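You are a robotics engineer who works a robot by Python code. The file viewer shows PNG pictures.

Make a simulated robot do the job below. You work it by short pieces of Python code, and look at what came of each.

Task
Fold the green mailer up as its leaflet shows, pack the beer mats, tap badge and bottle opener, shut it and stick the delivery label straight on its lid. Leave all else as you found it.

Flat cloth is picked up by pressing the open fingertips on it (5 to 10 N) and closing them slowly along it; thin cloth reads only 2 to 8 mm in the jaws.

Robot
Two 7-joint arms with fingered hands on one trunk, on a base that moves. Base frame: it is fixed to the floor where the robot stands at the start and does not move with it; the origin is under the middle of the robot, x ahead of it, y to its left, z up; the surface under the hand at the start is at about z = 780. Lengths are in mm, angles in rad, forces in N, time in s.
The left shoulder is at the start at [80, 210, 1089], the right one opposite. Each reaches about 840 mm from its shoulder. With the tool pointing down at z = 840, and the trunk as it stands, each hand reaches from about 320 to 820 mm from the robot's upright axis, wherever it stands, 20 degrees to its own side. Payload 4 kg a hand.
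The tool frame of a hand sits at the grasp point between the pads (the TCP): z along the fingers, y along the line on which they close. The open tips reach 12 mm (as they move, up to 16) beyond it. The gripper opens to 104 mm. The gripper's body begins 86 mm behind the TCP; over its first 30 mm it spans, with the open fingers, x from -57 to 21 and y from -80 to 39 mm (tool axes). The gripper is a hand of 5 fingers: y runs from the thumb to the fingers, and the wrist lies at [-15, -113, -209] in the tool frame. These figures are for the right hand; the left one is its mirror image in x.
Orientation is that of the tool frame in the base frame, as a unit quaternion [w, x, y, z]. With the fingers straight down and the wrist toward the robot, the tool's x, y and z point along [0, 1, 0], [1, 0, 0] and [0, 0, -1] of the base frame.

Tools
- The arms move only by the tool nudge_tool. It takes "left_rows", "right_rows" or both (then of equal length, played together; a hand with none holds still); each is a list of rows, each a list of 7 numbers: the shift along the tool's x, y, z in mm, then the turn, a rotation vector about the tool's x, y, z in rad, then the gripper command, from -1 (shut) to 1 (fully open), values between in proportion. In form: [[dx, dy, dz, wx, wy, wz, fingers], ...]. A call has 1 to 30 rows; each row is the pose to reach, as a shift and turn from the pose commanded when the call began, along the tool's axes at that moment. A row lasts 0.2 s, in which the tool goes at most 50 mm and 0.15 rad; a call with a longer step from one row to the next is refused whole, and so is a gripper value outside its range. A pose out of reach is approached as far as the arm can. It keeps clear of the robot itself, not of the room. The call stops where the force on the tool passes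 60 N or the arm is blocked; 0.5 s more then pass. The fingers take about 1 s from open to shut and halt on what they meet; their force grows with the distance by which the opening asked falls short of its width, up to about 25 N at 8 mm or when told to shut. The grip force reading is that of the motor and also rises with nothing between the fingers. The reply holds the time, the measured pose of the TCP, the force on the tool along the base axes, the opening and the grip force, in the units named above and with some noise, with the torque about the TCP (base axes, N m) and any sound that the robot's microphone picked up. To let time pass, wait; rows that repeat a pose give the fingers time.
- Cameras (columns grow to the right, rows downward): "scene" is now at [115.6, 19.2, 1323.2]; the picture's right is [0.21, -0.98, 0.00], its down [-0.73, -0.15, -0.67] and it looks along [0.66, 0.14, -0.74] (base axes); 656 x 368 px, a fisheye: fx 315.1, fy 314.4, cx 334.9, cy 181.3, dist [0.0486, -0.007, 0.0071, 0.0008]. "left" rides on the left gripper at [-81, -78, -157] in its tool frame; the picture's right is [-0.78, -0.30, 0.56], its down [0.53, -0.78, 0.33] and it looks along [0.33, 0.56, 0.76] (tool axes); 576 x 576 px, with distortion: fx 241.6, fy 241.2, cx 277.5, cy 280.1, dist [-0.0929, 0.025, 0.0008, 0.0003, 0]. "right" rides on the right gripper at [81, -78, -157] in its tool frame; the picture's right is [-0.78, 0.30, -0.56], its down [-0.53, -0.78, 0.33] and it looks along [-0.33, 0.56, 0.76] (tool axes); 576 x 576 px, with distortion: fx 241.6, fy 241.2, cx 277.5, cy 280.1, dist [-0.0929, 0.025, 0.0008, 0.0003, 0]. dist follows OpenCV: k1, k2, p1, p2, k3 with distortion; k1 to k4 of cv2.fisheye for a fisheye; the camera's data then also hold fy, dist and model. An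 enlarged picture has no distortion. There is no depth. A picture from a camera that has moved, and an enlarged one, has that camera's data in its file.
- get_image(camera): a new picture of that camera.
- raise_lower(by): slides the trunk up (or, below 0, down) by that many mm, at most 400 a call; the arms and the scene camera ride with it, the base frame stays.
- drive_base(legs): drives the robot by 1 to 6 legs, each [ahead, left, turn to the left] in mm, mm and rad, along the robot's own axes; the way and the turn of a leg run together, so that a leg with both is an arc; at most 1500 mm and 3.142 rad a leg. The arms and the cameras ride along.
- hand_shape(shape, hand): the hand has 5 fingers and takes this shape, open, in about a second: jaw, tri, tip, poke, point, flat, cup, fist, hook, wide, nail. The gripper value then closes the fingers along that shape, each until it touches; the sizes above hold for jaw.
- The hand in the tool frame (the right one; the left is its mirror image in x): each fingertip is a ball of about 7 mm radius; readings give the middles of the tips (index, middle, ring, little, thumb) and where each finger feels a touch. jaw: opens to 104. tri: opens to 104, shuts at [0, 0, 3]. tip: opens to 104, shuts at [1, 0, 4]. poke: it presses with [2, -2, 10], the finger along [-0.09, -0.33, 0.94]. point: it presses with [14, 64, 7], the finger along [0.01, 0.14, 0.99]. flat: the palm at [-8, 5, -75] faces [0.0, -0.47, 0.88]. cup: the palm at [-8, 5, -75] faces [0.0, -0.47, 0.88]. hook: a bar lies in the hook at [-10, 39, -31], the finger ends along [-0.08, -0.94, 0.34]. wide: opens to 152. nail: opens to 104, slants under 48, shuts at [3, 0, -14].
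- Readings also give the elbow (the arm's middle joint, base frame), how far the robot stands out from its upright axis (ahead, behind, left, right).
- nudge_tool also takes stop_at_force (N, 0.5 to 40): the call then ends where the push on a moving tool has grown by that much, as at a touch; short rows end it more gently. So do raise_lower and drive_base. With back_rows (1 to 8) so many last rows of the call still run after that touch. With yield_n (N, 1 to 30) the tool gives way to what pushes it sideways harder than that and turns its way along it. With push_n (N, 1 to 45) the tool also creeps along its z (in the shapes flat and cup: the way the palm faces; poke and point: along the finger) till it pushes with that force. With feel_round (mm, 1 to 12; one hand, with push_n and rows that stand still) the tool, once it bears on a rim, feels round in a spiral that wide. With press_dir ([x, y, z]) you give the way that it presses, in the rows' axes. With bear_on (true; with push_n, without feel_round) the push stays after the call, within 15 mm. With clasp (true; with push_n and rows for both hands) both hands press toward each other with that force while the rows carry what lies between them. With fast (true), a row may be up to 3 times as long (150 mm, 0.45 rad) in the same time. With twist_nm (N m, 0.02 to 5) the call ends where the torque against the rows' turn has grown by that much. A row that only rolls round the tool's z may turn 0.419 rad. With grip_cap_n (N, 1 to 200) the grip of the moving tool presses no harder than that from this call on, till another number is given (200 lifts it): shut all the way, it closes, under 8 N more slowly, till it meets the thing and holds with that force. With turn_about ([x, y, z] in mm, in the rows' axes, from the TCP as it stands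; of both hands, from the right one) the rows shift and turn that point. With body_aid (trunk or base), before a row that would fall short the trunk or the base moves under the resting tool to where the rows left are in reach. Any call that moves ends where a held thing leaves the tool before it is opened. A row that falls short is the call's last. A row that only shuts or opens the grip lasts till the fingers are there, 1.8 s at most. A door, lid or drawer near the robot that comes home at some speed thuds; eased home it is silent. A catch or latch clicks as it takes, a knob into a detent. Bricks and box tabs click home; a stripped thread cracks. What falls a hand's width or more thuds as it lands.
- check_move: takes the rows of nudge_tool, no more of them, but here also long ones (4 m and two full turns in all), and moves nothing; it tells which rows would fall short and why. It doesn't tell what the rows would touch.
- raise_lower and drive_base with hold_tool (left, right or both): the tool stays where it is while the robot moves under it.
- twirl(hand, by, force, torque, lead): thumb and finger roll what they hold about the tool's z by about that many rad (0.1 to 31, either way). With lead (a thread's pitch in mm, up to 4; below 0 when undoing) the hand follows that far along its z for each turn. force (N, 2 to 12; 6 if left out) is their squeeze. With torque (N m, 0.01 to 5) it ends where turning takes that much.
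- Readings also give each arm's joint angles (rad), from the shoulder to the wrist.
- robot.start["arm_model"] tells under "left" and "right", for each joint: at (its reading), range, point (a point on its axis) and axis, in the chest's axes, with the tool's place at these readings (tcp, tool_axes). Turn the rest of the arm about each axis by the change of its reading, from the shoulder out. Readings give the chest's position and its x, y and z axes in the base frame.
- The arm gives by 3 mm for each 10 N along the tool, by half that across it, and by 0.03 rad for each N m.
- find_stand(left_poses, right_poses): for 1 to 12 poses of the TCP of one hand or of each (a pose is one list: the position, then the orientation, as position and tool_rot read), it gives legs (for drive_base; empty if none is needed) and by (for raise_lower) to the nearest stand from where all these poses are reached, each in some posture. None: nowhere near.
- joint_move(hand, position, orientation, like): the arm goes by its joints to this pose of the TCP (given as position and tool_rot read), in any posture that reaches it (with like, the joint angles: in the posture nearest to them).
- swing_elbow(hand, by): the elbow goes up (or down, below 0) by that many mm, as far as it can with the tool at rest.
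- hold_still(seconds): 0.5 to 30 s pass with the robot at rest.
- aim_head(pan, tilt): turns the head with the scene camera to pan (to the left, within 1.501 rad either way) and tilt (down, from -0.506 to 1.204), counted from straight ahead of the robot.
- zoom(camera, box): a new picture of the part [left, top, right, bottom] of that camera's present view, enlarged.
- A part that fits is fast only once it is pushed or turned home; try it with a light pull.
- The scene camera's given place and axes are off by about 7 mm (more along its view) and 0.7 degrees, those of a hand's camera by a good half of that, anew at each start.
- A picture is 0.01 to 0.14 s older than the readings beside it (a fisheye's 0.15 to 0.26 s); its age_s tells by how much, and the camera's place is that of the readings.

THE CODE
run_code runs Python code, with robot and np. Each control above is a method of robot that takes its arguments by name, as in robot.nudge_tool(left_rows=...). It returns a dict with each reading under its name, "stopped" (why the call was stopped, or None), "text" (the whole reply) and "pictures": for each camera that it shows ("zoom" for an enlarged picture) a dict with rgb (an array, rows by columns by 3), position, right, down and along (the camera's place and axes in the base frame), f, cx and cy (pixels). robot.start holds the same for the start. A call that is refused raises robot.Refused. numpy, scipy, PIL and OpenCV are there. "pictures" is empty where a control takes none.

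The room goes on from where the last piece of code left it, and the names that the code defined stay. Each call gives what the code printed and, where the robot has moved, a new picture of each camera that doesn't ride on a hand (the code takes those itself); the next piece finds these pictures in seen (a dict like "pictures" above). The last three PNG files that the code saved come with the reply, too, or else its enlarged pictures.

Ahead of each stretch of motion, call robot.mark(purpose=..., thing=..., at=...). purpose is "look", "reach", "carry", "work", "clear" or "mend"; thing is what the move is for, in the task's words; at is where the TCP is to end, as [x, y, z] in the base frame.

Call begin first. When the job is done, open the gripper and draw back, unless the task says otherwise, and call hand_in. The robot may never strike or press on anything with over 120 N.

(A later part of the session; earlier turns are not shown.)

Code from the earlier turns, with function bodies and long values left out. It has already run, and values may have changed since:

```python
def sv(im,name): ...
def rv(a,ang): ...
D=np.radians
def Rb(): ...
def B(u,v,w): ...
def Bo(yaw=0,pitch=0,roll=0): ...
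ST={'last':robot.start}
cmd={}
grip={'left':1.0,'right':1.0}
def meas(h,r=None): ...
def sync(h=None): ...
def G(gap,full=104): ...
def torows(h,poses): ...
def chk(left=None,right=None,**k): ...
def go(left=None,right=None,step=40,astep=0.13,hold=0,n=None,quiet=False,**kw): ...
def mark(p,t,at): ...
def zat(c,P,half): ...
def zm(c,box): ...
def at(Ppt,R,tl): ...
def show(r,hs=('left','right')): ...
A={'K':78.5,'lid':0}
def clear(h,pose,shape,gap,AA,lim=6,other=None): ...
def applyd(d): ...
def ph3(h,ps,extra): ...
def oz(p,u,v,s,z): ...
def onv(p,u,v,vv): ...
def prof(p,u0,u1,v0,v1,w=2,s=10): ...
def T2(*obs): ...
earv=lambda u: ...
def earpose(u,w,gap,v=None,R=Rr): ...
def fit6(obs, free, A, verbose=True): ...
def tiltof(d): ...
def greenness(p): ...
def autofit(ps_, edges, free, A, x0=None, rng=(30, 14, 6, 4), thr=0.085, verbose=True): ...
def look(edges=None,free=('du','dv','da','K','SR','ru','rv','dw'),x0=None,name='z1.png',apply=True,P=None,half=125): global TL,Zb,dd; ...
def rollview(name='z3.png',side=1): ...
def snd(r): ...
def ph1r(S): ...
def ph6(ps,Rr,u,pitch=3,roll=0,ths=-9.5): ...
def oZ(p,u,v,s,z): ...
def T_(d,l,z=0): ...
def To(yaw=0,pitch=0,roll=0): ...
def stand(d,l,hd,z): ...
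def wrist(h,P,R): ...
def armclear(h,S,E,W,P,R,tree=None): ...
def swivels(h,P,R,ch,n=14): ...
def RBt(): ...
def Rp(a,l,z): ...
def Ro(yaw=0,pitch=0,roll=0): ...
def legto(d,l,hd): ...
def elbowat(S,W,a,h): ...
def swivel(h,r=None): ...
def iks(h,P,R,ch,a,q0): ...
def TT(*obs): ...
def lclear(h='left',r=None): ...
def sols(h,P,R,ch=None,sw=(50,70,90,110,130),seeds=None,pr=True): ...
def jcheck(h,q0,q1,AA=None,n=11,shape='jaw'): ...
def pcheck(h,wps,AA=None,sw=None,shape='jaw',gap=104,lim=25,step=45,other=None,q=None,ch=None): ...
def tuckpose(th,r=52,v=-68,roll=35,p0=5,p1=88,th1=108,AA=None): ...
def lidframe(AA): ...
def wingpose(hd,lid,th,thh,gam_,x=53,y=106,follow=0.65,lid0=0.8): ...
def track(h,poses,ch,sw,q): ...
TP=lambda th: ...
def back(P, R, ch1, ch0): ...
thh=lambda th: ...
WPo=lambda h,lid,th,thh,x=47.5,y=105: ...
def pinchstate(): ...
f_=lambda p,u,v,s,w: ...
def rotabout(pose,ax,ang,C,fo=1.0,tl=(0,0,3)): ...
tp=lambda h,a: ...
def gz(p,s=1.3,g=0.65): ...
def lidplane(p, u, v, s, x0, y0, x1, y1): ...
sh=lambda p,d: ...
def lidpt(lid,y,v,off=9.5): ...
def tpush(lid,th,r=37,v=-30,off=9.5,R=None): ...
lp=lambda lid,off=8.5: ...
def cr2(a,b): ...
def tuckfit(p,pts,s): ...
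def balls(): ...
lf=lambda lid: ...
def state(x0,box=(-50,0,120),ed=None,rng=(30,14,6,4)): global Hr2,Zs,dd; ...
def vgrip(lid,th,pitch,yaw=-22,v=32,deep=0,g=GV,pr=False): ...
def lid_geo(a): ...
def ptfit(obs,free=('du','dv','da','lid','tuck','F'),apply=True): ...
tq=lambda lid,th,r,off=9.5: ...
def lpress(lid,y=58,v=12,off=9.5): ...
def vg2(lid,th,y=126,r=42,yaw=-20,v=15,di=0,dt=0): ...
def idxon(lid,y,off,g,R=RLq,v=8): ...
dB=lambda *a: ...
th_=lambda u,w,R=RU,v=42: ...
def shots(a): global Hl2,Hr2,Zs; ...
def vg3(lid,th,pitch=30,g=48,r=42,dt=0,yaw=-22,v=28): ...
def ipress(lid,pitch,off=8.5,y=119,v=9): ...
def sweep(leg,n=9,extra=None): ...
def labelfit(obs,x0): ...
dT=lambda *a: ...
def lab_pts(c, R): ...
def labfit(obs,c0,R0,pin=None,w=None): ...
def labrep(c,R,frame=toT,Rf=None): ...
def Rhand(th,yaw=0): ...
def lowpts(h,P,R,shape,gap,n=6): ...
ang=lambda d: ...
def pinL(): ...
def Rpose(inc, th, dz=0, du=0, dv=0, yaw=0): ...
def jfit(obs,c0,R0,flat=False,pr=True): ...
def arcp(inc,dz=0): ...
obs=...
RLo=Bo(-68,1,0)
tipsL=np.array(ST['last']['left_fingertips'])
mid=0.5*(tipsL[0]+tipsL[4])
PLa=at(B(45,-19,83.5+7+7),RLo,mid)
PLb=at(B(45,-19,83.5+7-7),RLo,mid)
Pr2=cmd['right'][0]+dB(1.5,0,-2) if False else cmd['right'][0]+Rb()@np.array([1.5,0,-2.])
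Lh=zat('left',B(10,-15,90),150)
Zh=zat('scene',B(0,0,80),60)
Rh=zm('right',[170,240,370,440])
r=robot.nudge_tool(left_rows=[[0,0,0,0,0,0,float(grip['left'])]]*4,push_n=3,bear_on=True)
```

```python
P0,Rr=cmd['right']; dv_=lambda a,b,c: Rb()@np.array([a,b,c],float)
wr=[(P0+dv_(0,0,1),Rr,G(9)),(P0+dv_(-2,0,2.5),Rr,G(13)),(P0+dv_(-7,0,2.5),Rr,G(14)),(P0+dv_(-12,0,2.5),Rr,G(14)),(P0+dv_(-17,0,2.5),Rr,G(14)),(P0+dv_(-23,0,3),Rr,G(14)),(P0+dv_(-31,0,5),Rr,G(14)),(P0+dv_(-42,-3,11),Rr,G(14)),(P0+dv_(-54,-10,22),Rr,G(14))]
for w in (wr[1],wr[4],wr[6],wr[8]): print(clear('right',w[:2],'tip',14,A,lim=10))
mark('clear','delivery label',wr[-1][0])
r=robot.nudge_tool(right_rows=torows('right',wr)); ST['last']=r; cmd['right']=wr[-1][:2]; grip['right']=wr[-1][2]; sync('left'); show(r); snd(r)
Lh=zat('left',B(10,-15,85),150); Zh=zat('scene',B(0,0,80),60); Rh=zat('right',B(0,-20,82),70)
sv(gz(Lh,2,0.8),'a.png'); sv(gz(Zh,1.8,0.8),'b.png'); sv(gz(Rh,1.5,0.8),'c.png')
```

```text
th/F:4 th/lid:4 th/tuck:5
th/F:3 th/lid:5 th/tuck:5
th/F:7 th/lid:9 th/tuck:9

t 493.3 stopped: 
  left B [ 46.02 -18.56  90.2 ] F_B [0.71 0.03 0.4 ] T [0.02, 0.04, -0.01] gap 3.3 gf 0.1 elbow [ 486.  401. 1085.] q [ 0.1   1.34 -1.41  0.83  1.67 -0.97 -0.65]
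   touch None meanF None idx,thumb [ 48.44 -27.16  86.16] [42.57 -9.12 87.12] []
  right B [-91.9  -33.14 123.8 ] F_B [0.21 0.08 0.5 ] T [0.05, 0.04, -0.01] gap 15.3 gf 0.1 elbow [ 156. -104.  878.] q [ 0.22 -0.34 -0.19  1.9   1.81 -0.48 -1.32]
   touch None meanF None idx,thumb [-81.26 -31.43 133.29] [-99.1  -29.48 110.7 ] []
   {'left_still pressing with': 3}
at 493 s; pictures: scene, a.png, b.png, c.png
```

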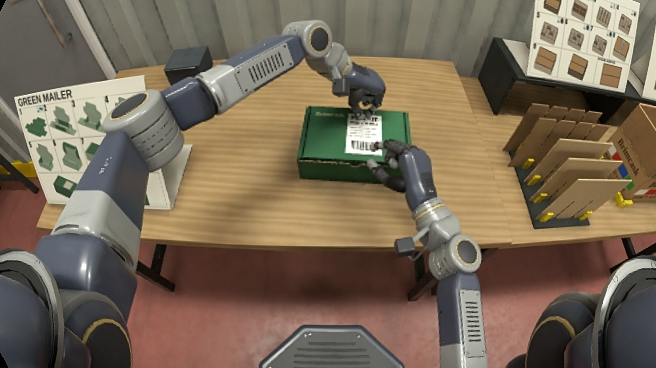

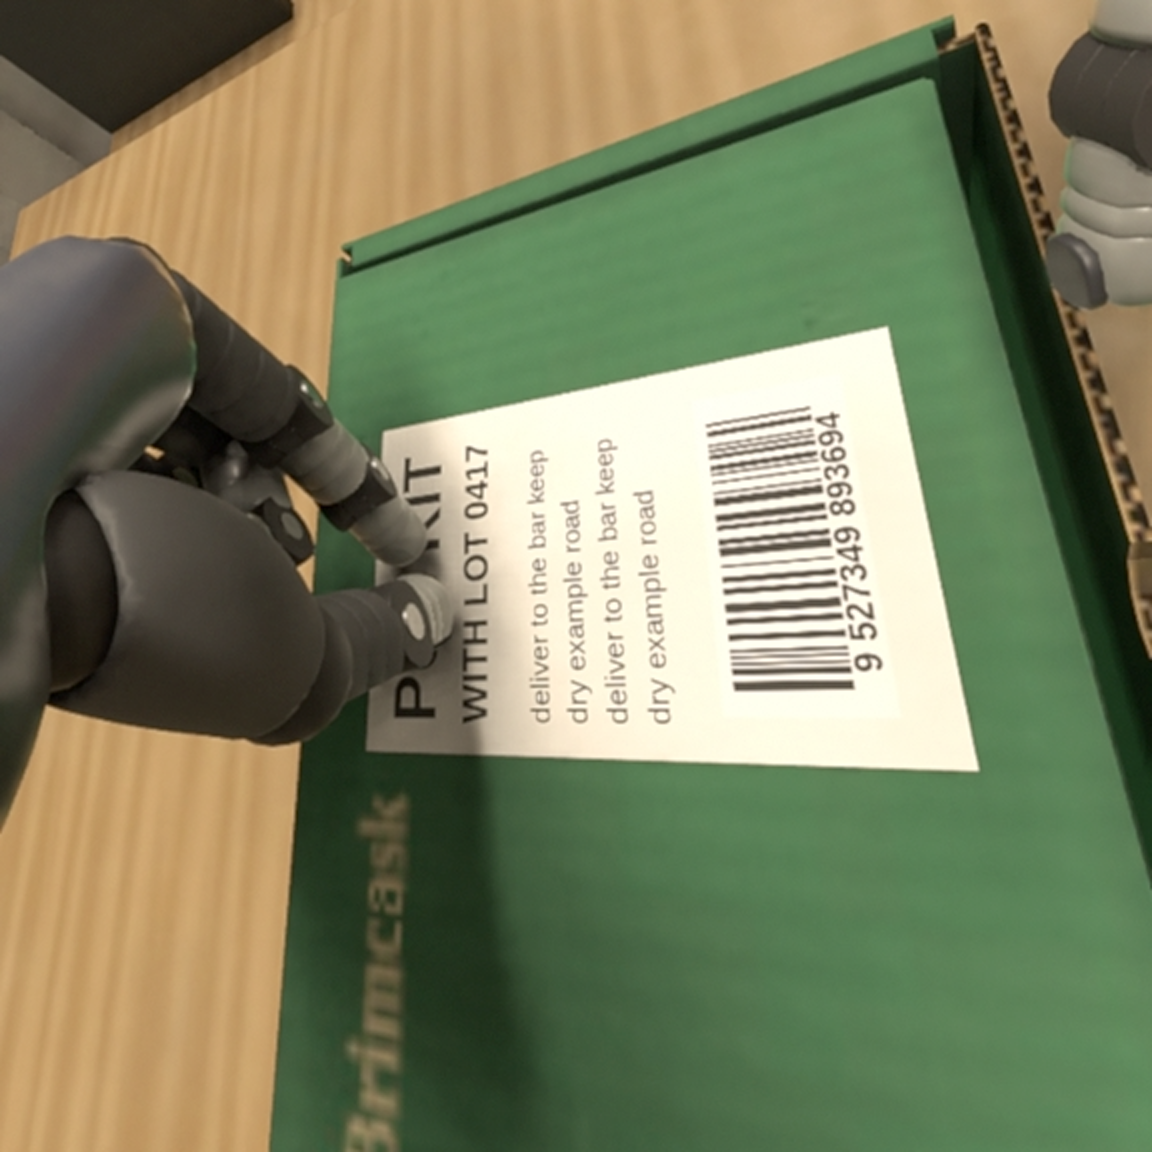

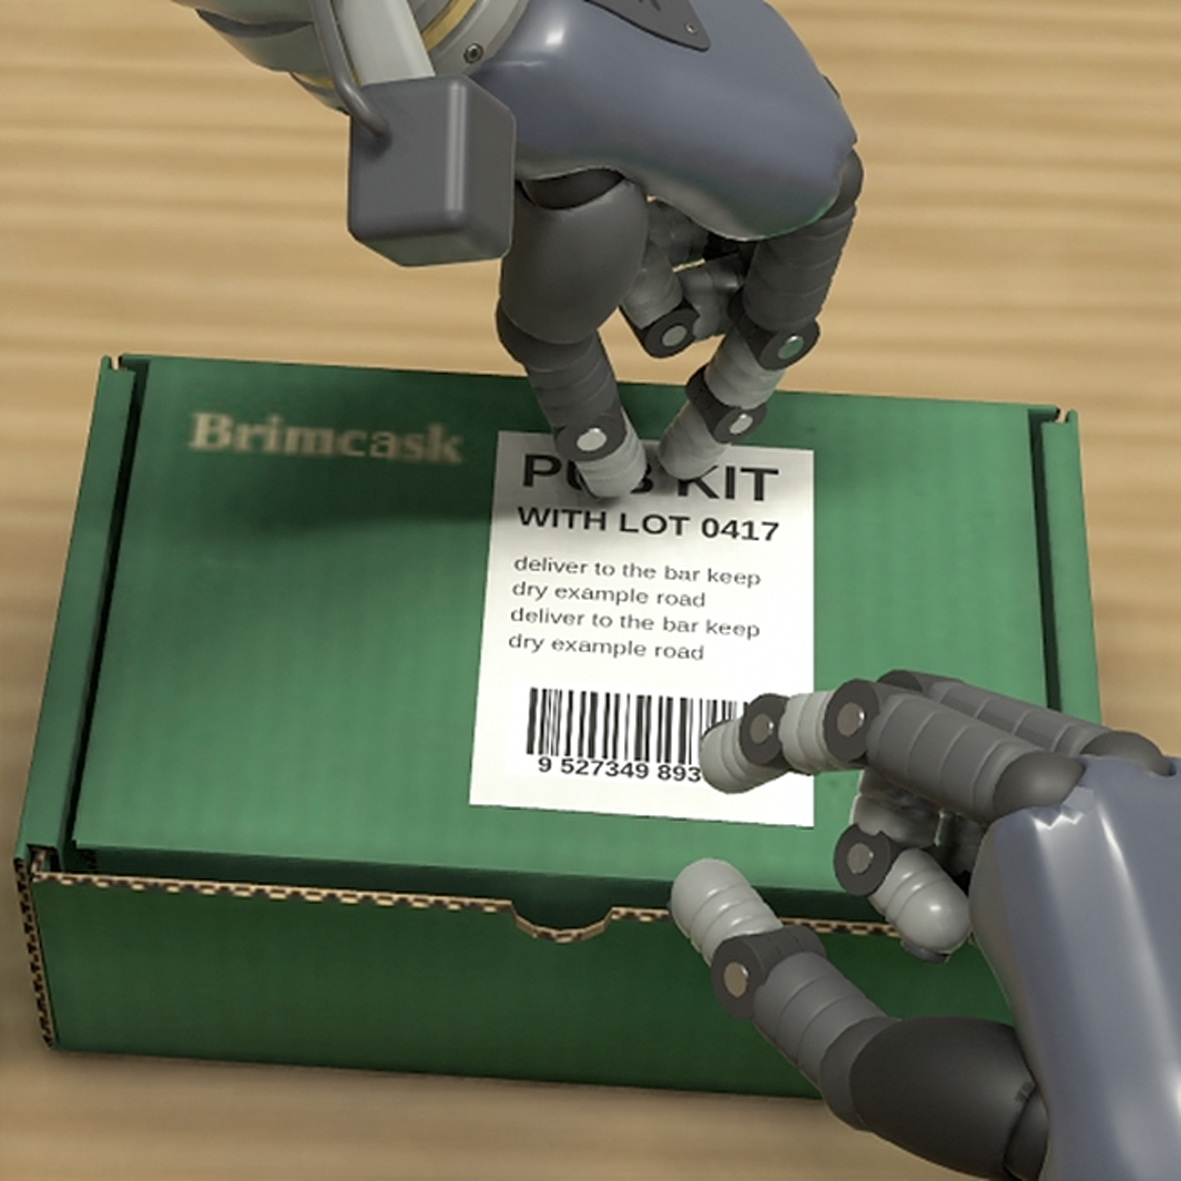

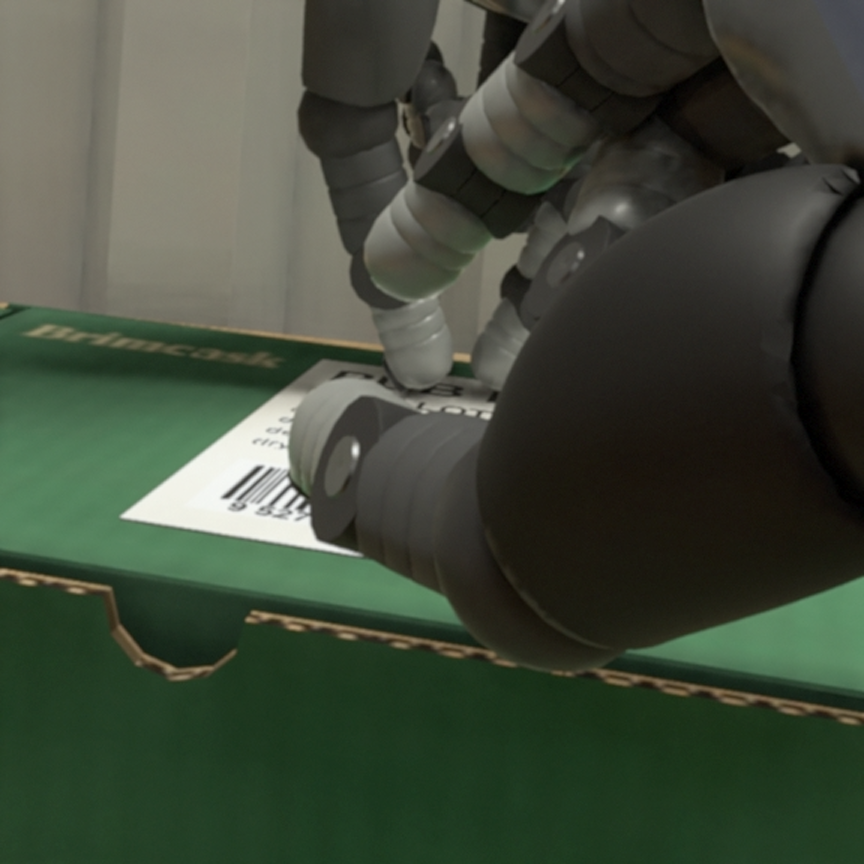

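```python
obs=[(Lh,2,'NL',(979,771)),(Lh,2,'FL',(366,750)),(Lh,2,'FR',(383,431)),(Lh,2,'NR',(888,326)),
 (Lh,2,('lBL','lBR'),(271,1150)),(Lh,2,('lBL','lBR'),(337,280)),(Lh,2,('lBR','lFR'),(355,273)),(Lh,2,'lFR',(928,79)),(Lh,2,('lFR','lFL'),(1148,845)),
 (Zh,1.8,'NL',(469,804)),(Zh,1.8,'FL',(498,431)),(Zh,1.8,'FR',(814,450)),(Zh,1.8,'NR',(813,826)),(Zh,1.8,'lBL',(149,357)),(Zh,1.8,'lFL',(76,840)),(Zh,1.8,'lBR',(1028,405)),(Zh,1.8,('lBR','lFR'),(1046,700))]
c1,R1,x=jfit(obs,B(3,-20,81),Rb())
c1,R1,x=jfit(obs,B(3,-20,80.8),Rb(),flat=True)
```

```text
res [-0.1  0.2 -0.   0.1  0.   0.1 -0.  -0.   0.1  0.1 -0.6  0.4 -1.5 -0.3 -0.6 -0.1 -0.2  0.   0.3 -0.   0.9  0.2  0.6 -0.2 -0.  -0.2 -1.2 -0.2 -0.1]
box off [ 1.3 -0.5  0. ] 0.02 cams [[-0.4, 0.3, 3.4], [0.4, -0.3, 0.3]]
centre [  2.2 -16.9  79.4] yaw,pitchdown,roll [-0.7 -0.4 -0.4] {'NL': [-54.8, 22.2, 78.8], 'NR': [-55.8, -54.4, 79.3], 'FL': [60.2, 20.7, 79.5], 'FR': [59.2, -55.9, 80.1]}
res [ 0.3  0.3 -0.5  0.3  0.1  0.1  0.2 -0.8 -0.2 -0.2 -0.8  0.3 -1.1 -0.9 -0.8 -0.8 -0.4 -0.3  0.2  0.4  1.2  0.1  0.7  0.3 -0.   0.4 -1.   0.4  0. ]
box off [ 0.8 -0.6  0. ] -0.03 cams [[-1.0, 0.3, 4.1], [1.0, -0.3, 0.6]]
centre [  1.8 -16.6  80.8] yaw,pitchdown,roll [-0.7  0.   0. ] {'NL': [-55.2, 22.3, 80.8], 'NR': [-56.1, -54.2, 80.8], 'FL': [59.8, 21.0, 80.8], 'FR': [58.9, -55.6, 80.8]}
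at 493 s; pictures: none, as the robot has not moved
```

```python
def press(n,rows=5):
    r=robot.nudge_tool(left_rows=[[0,0,0,0,0,0,float(grip['left'])]]*rows,push_n=n); ST['last']=r; sync('left'); show(r,['left']); snd(r); return r
mark('work','delivery label',B(45,-18,90))
press(8,5)
PRr=B(-115,-150,200); RRr=Bo(0,35,30)
g0=grip['left']; RLo=Bo(-72,1,0)
wl=[(B(44,-18,99),RLo,g0),(B(8,-17,100),RLo,g0),(B(2,-17,92.5),RLo,g0)]
wr=[(B(-100,-60,150),cmd['right'][1],G(30)),(PRr,RRr,G(70))]
pcheck('right',wr,shape='tip',gap=70,sw=-178,lim=15,other=('left',(wl[-1][0],RLo),'tip',4))
chk(left=wl,right=wr)
```

```text
t 494.4 stopped: 
  left B [ 45.76 -18.13  89.4 ] F_B [-0.58  0.26  8.8 ] T [0.04, 0.07, 0.02] gap 4.6 gf 0.0 elbow [ 483.  398. 1084.] q [ 0.09  1.34 -1.4   0.82  1.68 -0.98 -0.67]
   touch [[-4.2, 11.4, 12.3], None, None, None, [-4.8, -12.9, 12.1]] meanF [-0.26  0.77  5.99] idx,thumb [ 48.12 -26.75  85.37] [42.43 -8.65 86.31] []
[-99. -58. 148.] [ 0.16 -0.34 -0.06  1.98  1.7  -0.53 -1.14] 1 [671, 578, 453] fa/lid 198 
[-105.  -89.  166.] [ 0.32 -0.32 -0.07  2.13  1.29 -0.69 -0.73] 1 [654, 612, 487] fa/lid 229 
[-110. -119.  183.] [ 0.49 -0.24 -0.11  2.24  1.04 -0.93 -0.46] 1 [631, 628, 519] fa/lid 263 
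[-115. -150.  200.] [ 0.84 -0.09 -0.34  2.31  0.9  -1.21 -0.28] 1 [613, 618, 548] fa/lid 297 
every row is in reach
left fingertips at the last pose, as now bent (base frame): [[732.0, 105.0, 865.0], [735.0, 121.0, 915.0], [749.0, 131.0, 923.0], [758.0, 136.0, 930.0], [725.0, 122.0, 865.0]]
right fingertips at the last pose, as now bent (base frame): [[639.0, -26.0, 987.0], [605.0, -62.0, 1009.0], [605.0, -82.0, 1007.0], [606.0, -95.0, 1006.0], [615.0, -29.0, 971.0]]
at 494 s; pictures: scene
```

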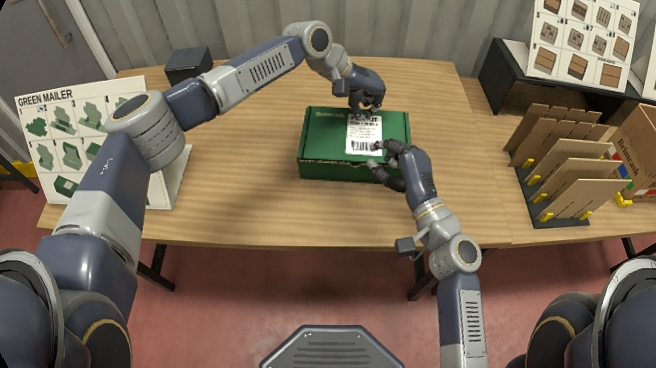

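```python
mark('work','delivery label',B(2,-17,90))
r=go(left=wl,right=wr,step=22,astep=0.08)
r=press(7,7)
Lh=zat('left',B(0,-15,82),170); Zh=zat('scene',B(0,0,80),60)
sv(gz(Lh,1.8,0.8),'a.png'); sv(gz(Zh,1.8,0.8),'b.png')
```

```text
t 496.8 stopped: 
  left B [  0.27 -16.61  87.9 ] F_B [0.02 0.2  0.5 ] T [0.0, -0.02, -0.03] gap 4.7 gf 0.0 elbow [ 469.  429. 1078.] q [ 0.21  1.32 -1.45  1.06  1.64 -0.97 -0.58]
   touch [[-4.4, 10.6, 11.8], None, None, None, [-3.0, -13.1, 11.6]] meanF None idx,thumb [  2.07 -25.36  83.88] [-2.75 -8.08 85.02] []
  right B [-116.57 -148.57  201.9 ] F_B [-0.13 -0.29  0.  ] T [-0.03, 0.01, 0.0] gap 68.7 gf 0.1 elbow [ 237. -101.  856.] q [ 0.27 -0.07  0.22  2.33  0.91 -1.2  -0.23]
   touch None meanF None idx,thumb [ -79.99 -146.47  222.84] [-150.57 -147.05  175.46] []
t 498.7 stopped: 
  left B [  0.2 -16.3  87.6] F_B [-0.43 -0.26  6.2 ] T [0.05, 0.03, -0.02] gap 6.4 gf 2.5 elbow [ 471.  425. 1075.] q [ 0.21  1.31 -1.45  1.06  1.64 -0.97 -0.59]
   touch [[-3.6, 11.1, 12.0], None, None, None, [-2.6, -13.8, 11.7]] meanF [-0.06 -0.32  6.11] idx,thumb [  1.99 -25.06  83.59] [-3.33 -6.58 84.38] []
at 499 s; pictures: scene, a.png, b.png
```

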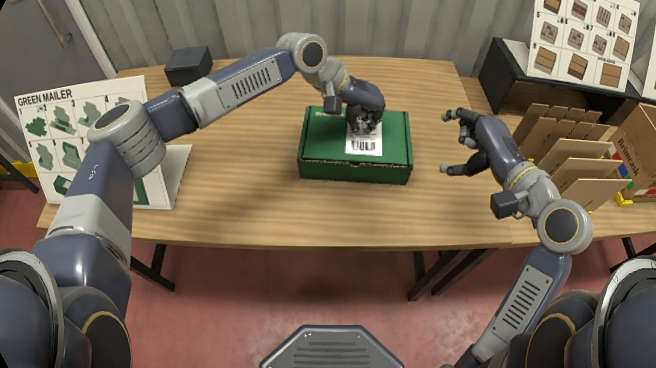

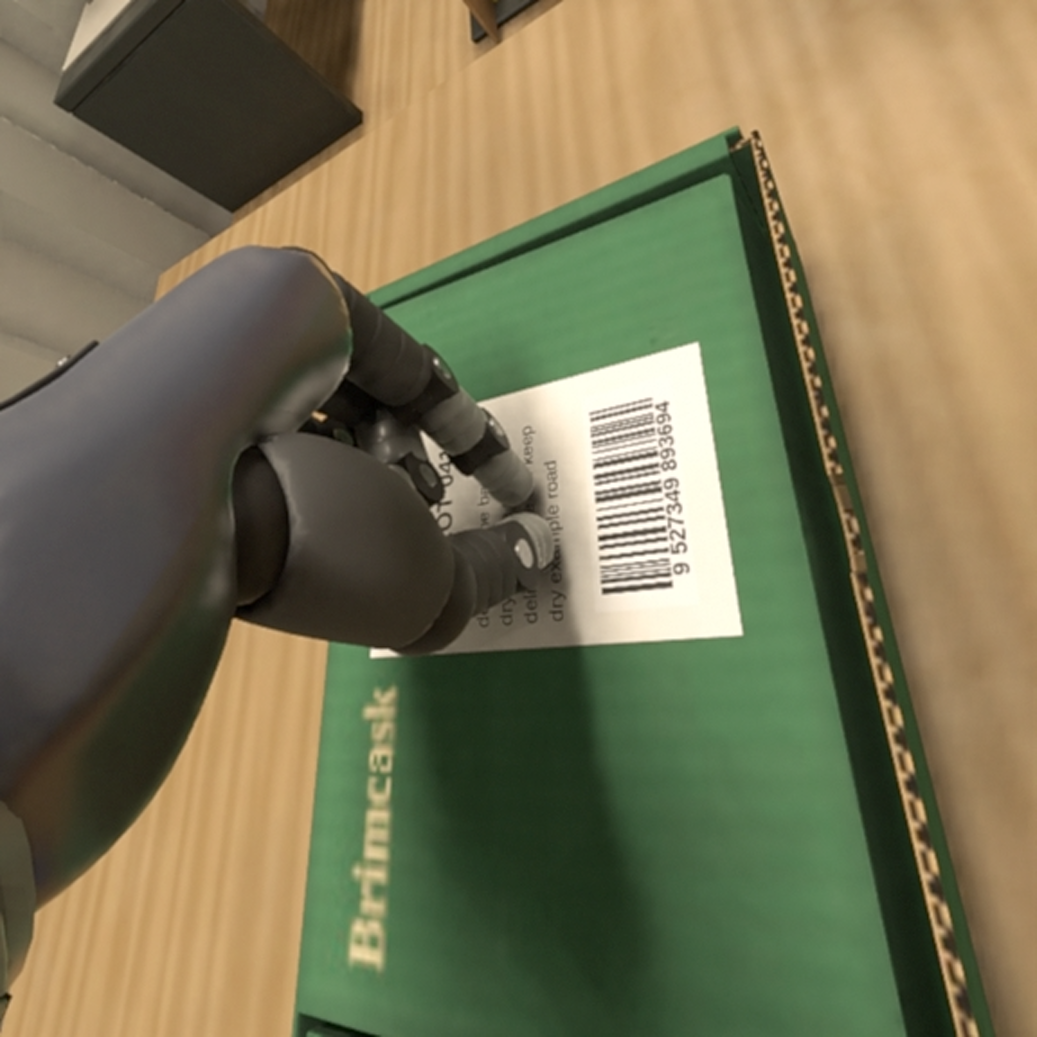

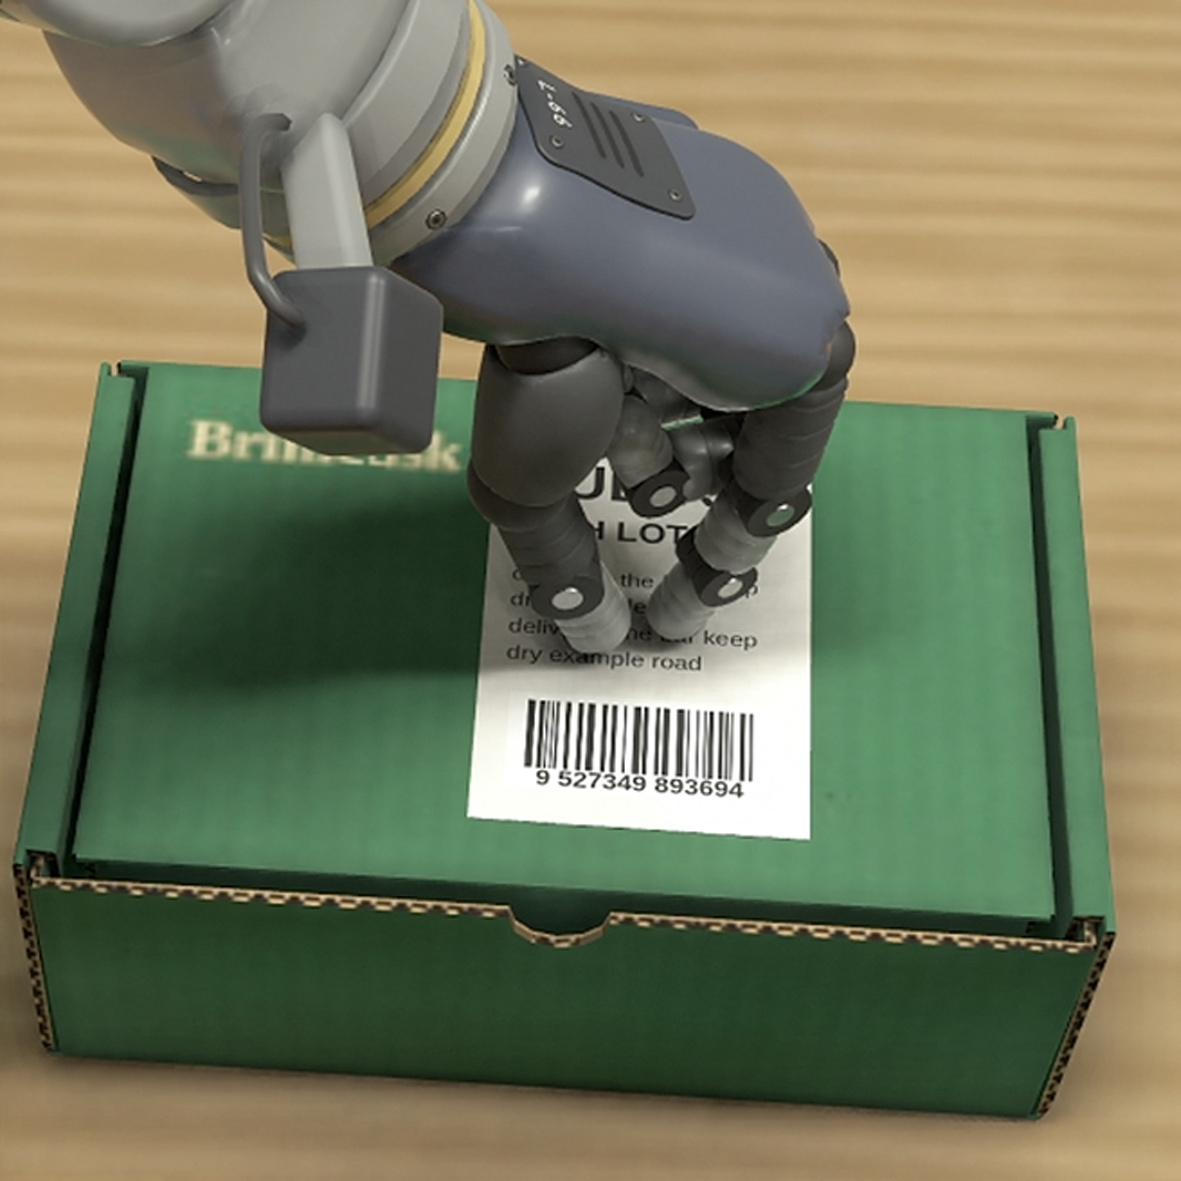

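```python
RLo=Bo(-80,2,0); g1=G(40)
wl=[(B(0,-17,103),Bo(-73,1,0),g0),(B(-20,-17,107),Bo(-77,1.5,0),G(28)),(B(-40,-17,103),RLo,g1),(B(-42,-17,94),RLo,g1)]
chk(left=wl+[(B(46,-17,92),RLo,g1)])
mark('work','delivery label',B(-42,-17,86))
r=go(left=wl,step=10,hold=1)
r=press(5,7)
Lh=zat('left',B(-20,-15,82),170); Zh=zat('scene',B(0,0,80),60)
sv(gz(Lh,1.5,0.8),'a.png'); sv(gz(Zh,1.5,0.8),'b.png')
```

```text
every row is in reach
left fingertips at the last pose, as now bent (base frame): [[775.0, 109.0, 865.0], [781.0, 125.0, 916.0], [795.0, 133.0, 924.0], [805.0, 137.0, 931.0], [771.0, 127.0, 866.0]]
t 500.4 stopped: 
  left B [-41.52 -17.08  90.3 ] F_B [ 0.67 -0.27  0.1 ] T [0.03, -0.02, 0.0] gap 39.9 gf 0.0 elbow [ 459.  445. 1069.] q [ 0.27  1.29 -1.45  1.21  1.65 -1.   -0.65]
   touch None meanF None idx,thumb [-36.83 -44.09  86.88] [-46.55  10.25  86.2 ] []
t 502.1 stopped: 
  left B [-42.12 -17.02  87.1 ] F_B [-0.66  0.37  4.5 ] T [0.11, 0.05, 0.0] gap 40.3 gf 0.1 elbow [ 461.  445. 1066.] q [ 0.27  1.28 -1.46  1.2   1.64 -1.   -0.65]
   touch [None, None, None, None, [-3.5, -31.1, 11.6]] meanF [-0.03  0.27  3.78] idx,thumb [-37.33 -43.99  83.56] [-47.27  10.31  83.12] []
at 502 s; pictures: scene, a.png, b.png
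```

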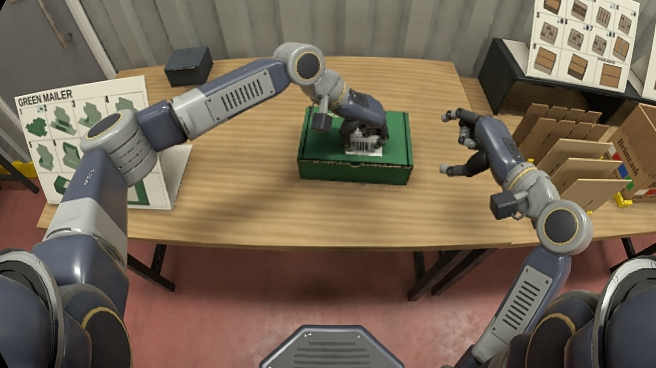

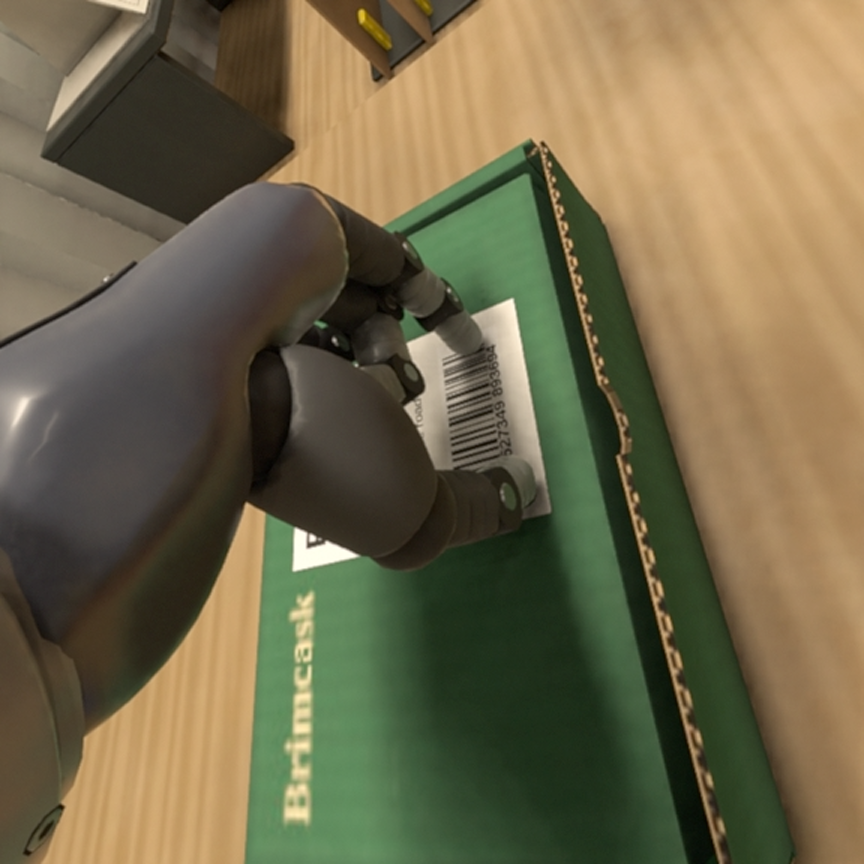

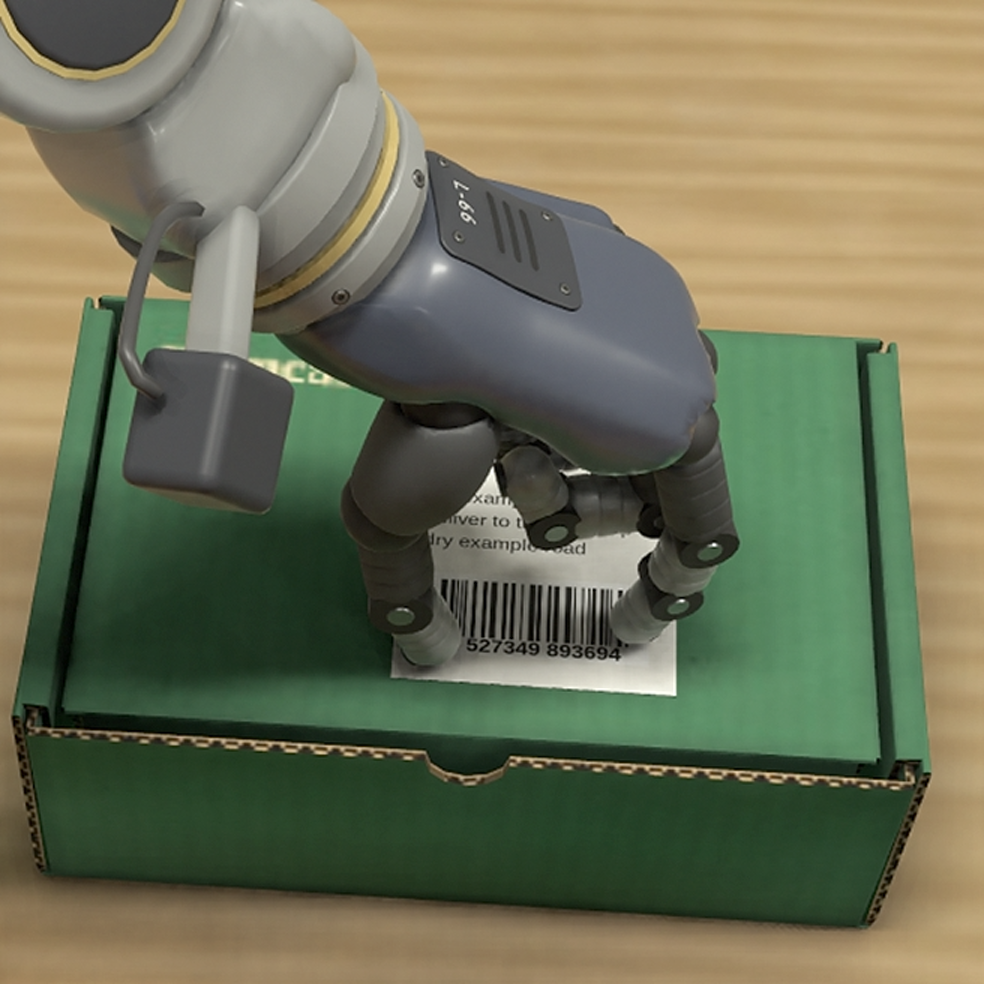

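```python
P,R=cmd['left']; R2=Bo(-80,-1.2,0)
r=go(left=[(P,R2,g1)],n=3,hold=2,push_n=5); snd(r)
P,R=cmd['left']; RLo=Bo(-78,0.7,0)
wl=[(P+[0,0,14],R,g1),(B(0,-17,107),RLo,g1),(B(40,-17,104),RLo,g1),(B(45,-17,95.5),RLo,g1)]
mark('work','delivery label',B(45,-17,89))
r=go(left=wl,step=14,hold=1)
r=press(7,6)
```

```text
t 503.6 stopped: 
  left B [-41.5  -17.89  86.9 ] F_B [-0.52 -0.15  5.9 ] T [-0.19, -0.04, 0.01] gap 38.6 gf 0.0 elbow [ 465.  438. 1074.] q [ 0.24  1.3  -1.46  1.18  1.64 -1.03 -0.65]
   touch [[-3.8, 27.6, 12.2], None, None, None, None] meanF [-0.4   0.02  5.56] idx,thumb [-37.59 -43.17  82.96] [-46.16   9.64  83.75] []
t 505.6 stopped: 
  left B [ 46.56 -18.22  93.5 ] F_B [0.52 0.15 0.6 ] T [0.01, -0.01, 0.01] gap 40.0 gf 0.0 elbow [ 490.  380. 1086.] q [ 0.03  1.36 -1.34  0.68  1.76 -1.11 -0.92]
   touch None meanF None idx,thumb [ 52.28 -44.82  89.49] [40.66  9.04 90.11] []
t 507.3 stopped: 
  left B [ 45.03 -17.45  89.7 ] F_B [-0.22 -1.08  7.9 ] T [0.11, 0.04, -0.01] gap 38.1 gf 0.0 elbow [ 489.  376. 1081.] q [ 0.03  1.35 -1.33  0.67  1.76 -1.1  -0.93]
   touch [[-2.2, 29.0, 11.7], None, None, None, [-4.7, -31.9, 12.2]] meanF [0.   0.12 5.01] idx,thumb [ 50.83 -44.05  85.75] [39.27  9.83 85.84] []
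at 507 s; pictures: scene
```

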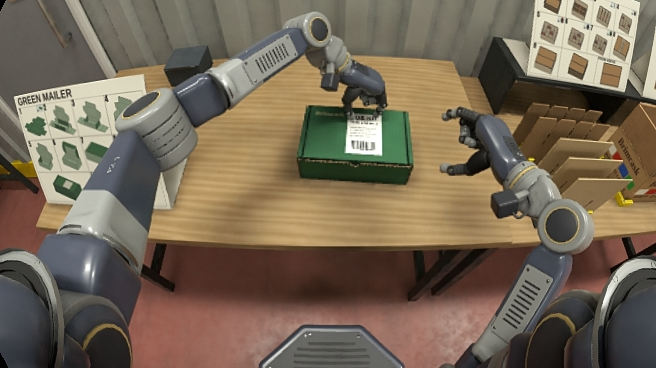

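```python
Z0=zat('scene',B(0,0,80),60)
P,R=cmd['left']
mark('work','delivery label',B(-40,-17,87))
r=go(left=[(P+dv_(-10,0,0.8),R,g1)],n=4,push_n=3.5)
Z1=zat('scene',B(0,0,80),60)
a=gz(Z0,1.3,0.8); b=gz(Z1,1.3,0.8)
sv(np.hstack([a,b]),'a.png')
```

```text
t 508.6 stopped: 
  left B [ 35.51 -16.14  88.  ] F_B [0.37 0.66 3.2 ] T [0.05, -0.01, 0.01] gap 42.8 gf 1.0 elbow [ 485.  393. 1077.] q [ 0.07  1.33 -1.35  0.76  1.73 -1.09 -0.88]
   touch [[-3.1, 29.3, 11.8], None, None, None, [-2.6, -30.6, 12.6]] meanF None idx,thumb [ 41.62 -42.97  84.75] [30.11 11.13 85.84] []
at 509 s; pictures: scene, a.png
```

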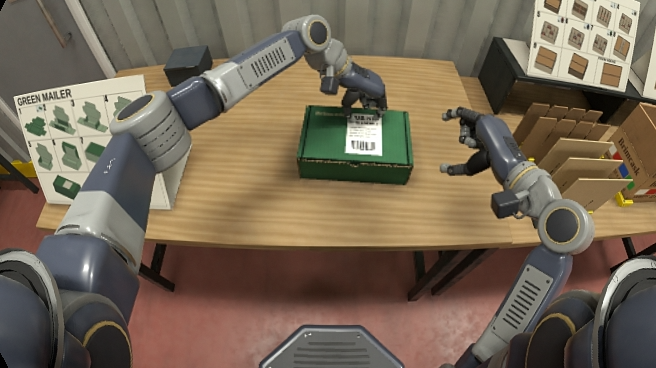

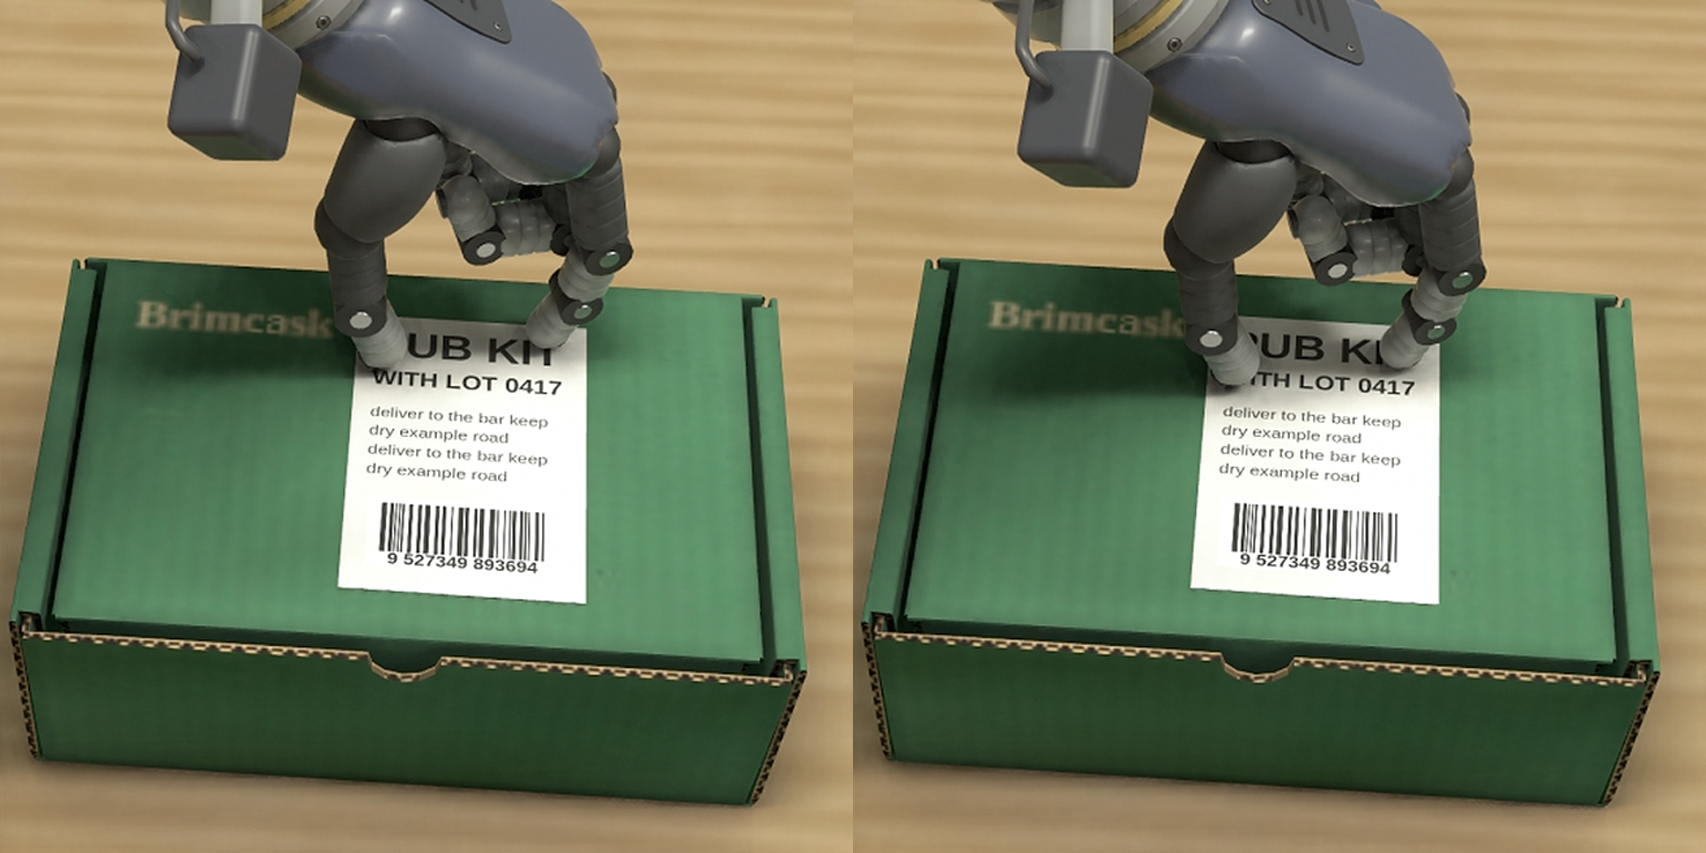

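```python
P,R=cmd['left']
r=go(left=[(P+dv_(-76,-1,-1.5),R,G(34))],n=10,push_n=4); snd(r)
P,R=cmd['left']
PLe=B(-95,165,215); RLe=Bo(-35,8,0)
wl=[(P+[0,0,25],R,G(36)),(P+dv_(-5,25,70),Bo(-68,3,0),G(55)),(PLe,RLe,G(80))]
pcheck('left',wl,shape='tip',gap=60,lim=15)
Z2=zat('scene',B(0,0,80),60); sv(gz(Z2,1.3,0.8),'a.png')
```

```text
t 511.1 stopped: 
  left B [-41.93 -16.23  85.9 ] F_B [-0.32 -0.17  1.8 ] T [-0.04, -0.02, -0.01] gap 33.0 gf 0.2 elbow [ 456.  442. 1061.] q [ 0.26  1.27 -1.42  1.21  1.58 -1.03 -0.58]
   touch [[-3.7, 20.0, 10.3], None, None, None, [-4.5, -24.5, 10.9]] meanF None idx,thumb [-39.05 -36.39  82.98] [-46.52   4.66  83.32] []
[-44.  -8. 125.] [ 0.31  1.32 -1.38  1.29  1.57 -1.07 -0.48] 0 [146, 146, 263] fa/lid 203 
[-49.  15. 158.] [ 0.42  1.35 -1.36  1.45  1.5  -1.06 -0.27] 0 [154, 150, 249] fa/lid 235 
[-60.  52. 172.] [ 0.57  1.35 -1.36  1.62  1.42 -1.06 -0.1 ] 0 [174, 159, 229] fa/lid 255 
[-72.  90. 187.] [ 0.72  1.36 -1.35  1.76  1.36 -1.07  0.05] 1 [200, 174, 218] fa/lid 279 
[-83. 127. 201.] [ 0.85  1.37 -1.34  1.88  1.31 -1.09  0.19] 1 [226, 191, 213] fa/lid 307 
[-95. 165. 215.] [ 0.99  1.39 -1.31  1.97  1.28 -1.12  0.3 ] 1 [258, 210, 202] fa/lid 335
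at 511 s; pictures: scene, a.png
```

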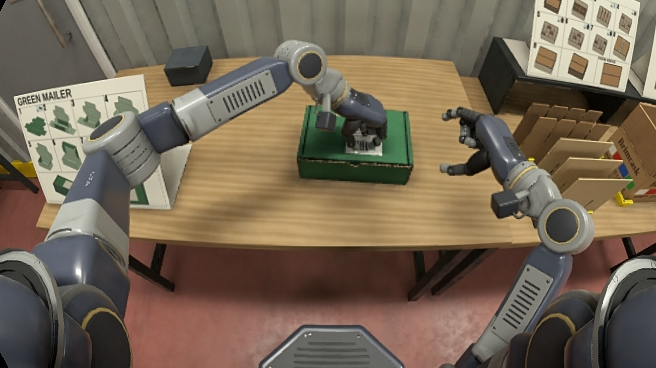

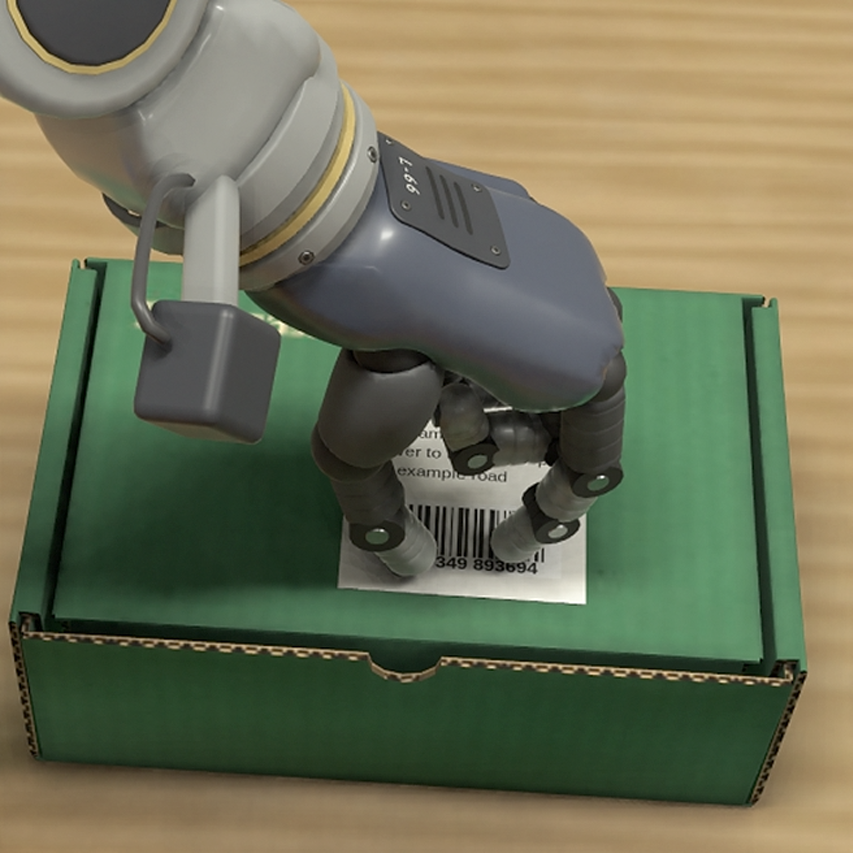

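```python
wl[-1]=(PLe,RLe,1.0)
mark('clear','green mailer',PLe)
r=go(left=wl,right=[(cmd['right'][0]+dv_(0,0,8),cmd['right'][1],1.0)],step=28,astep=0.1)
Zf=zat('scene',B(0,0,50),66); Lf=zat('left',B(0,0,60),130); Rf=zat('right',B(0,0,50),140)
sv(gz(Zf,1.8,0.8),'a.png'); sv(gz(Lf,1.8,0.8),'b.png'); sv(gz(Rf,1.8,0.8),'c.png')
```

```text
t 514.0 stopped: 
  left B [-95.92 162.39 217.5 ] F_B [ 0.53 -0.66  0.5 ] T [0.0, 0.01, -0.01] gap 94.1 gf 0.0 elbow [ 310.  583. 1108.] q [ 0.98  1.42 -1.33  1.98  1.28 -1.1   0.33]
   touch None meanF None idx,thumb [-51.64 131.4  221.69] [-144.27  196.96  208.62] []
  right B [-116.47 -147.68  209.1 ] F_B [-0.26  0.43  0.4 ] T [0.01, -0.01, -0.01] gap 102.0 gf 0.0 elbow [ 240. -102.  860.] q [ 0.27 -0.05  0.22  2.33  0.89 -1.22 -0.21]
   touch None meanF None idx,thumb [ -68.06 -145.85  239.13] [-165.   -147.27  173.96] []
at 514 s; pictures: scene, a.png, b.png, c.png
```

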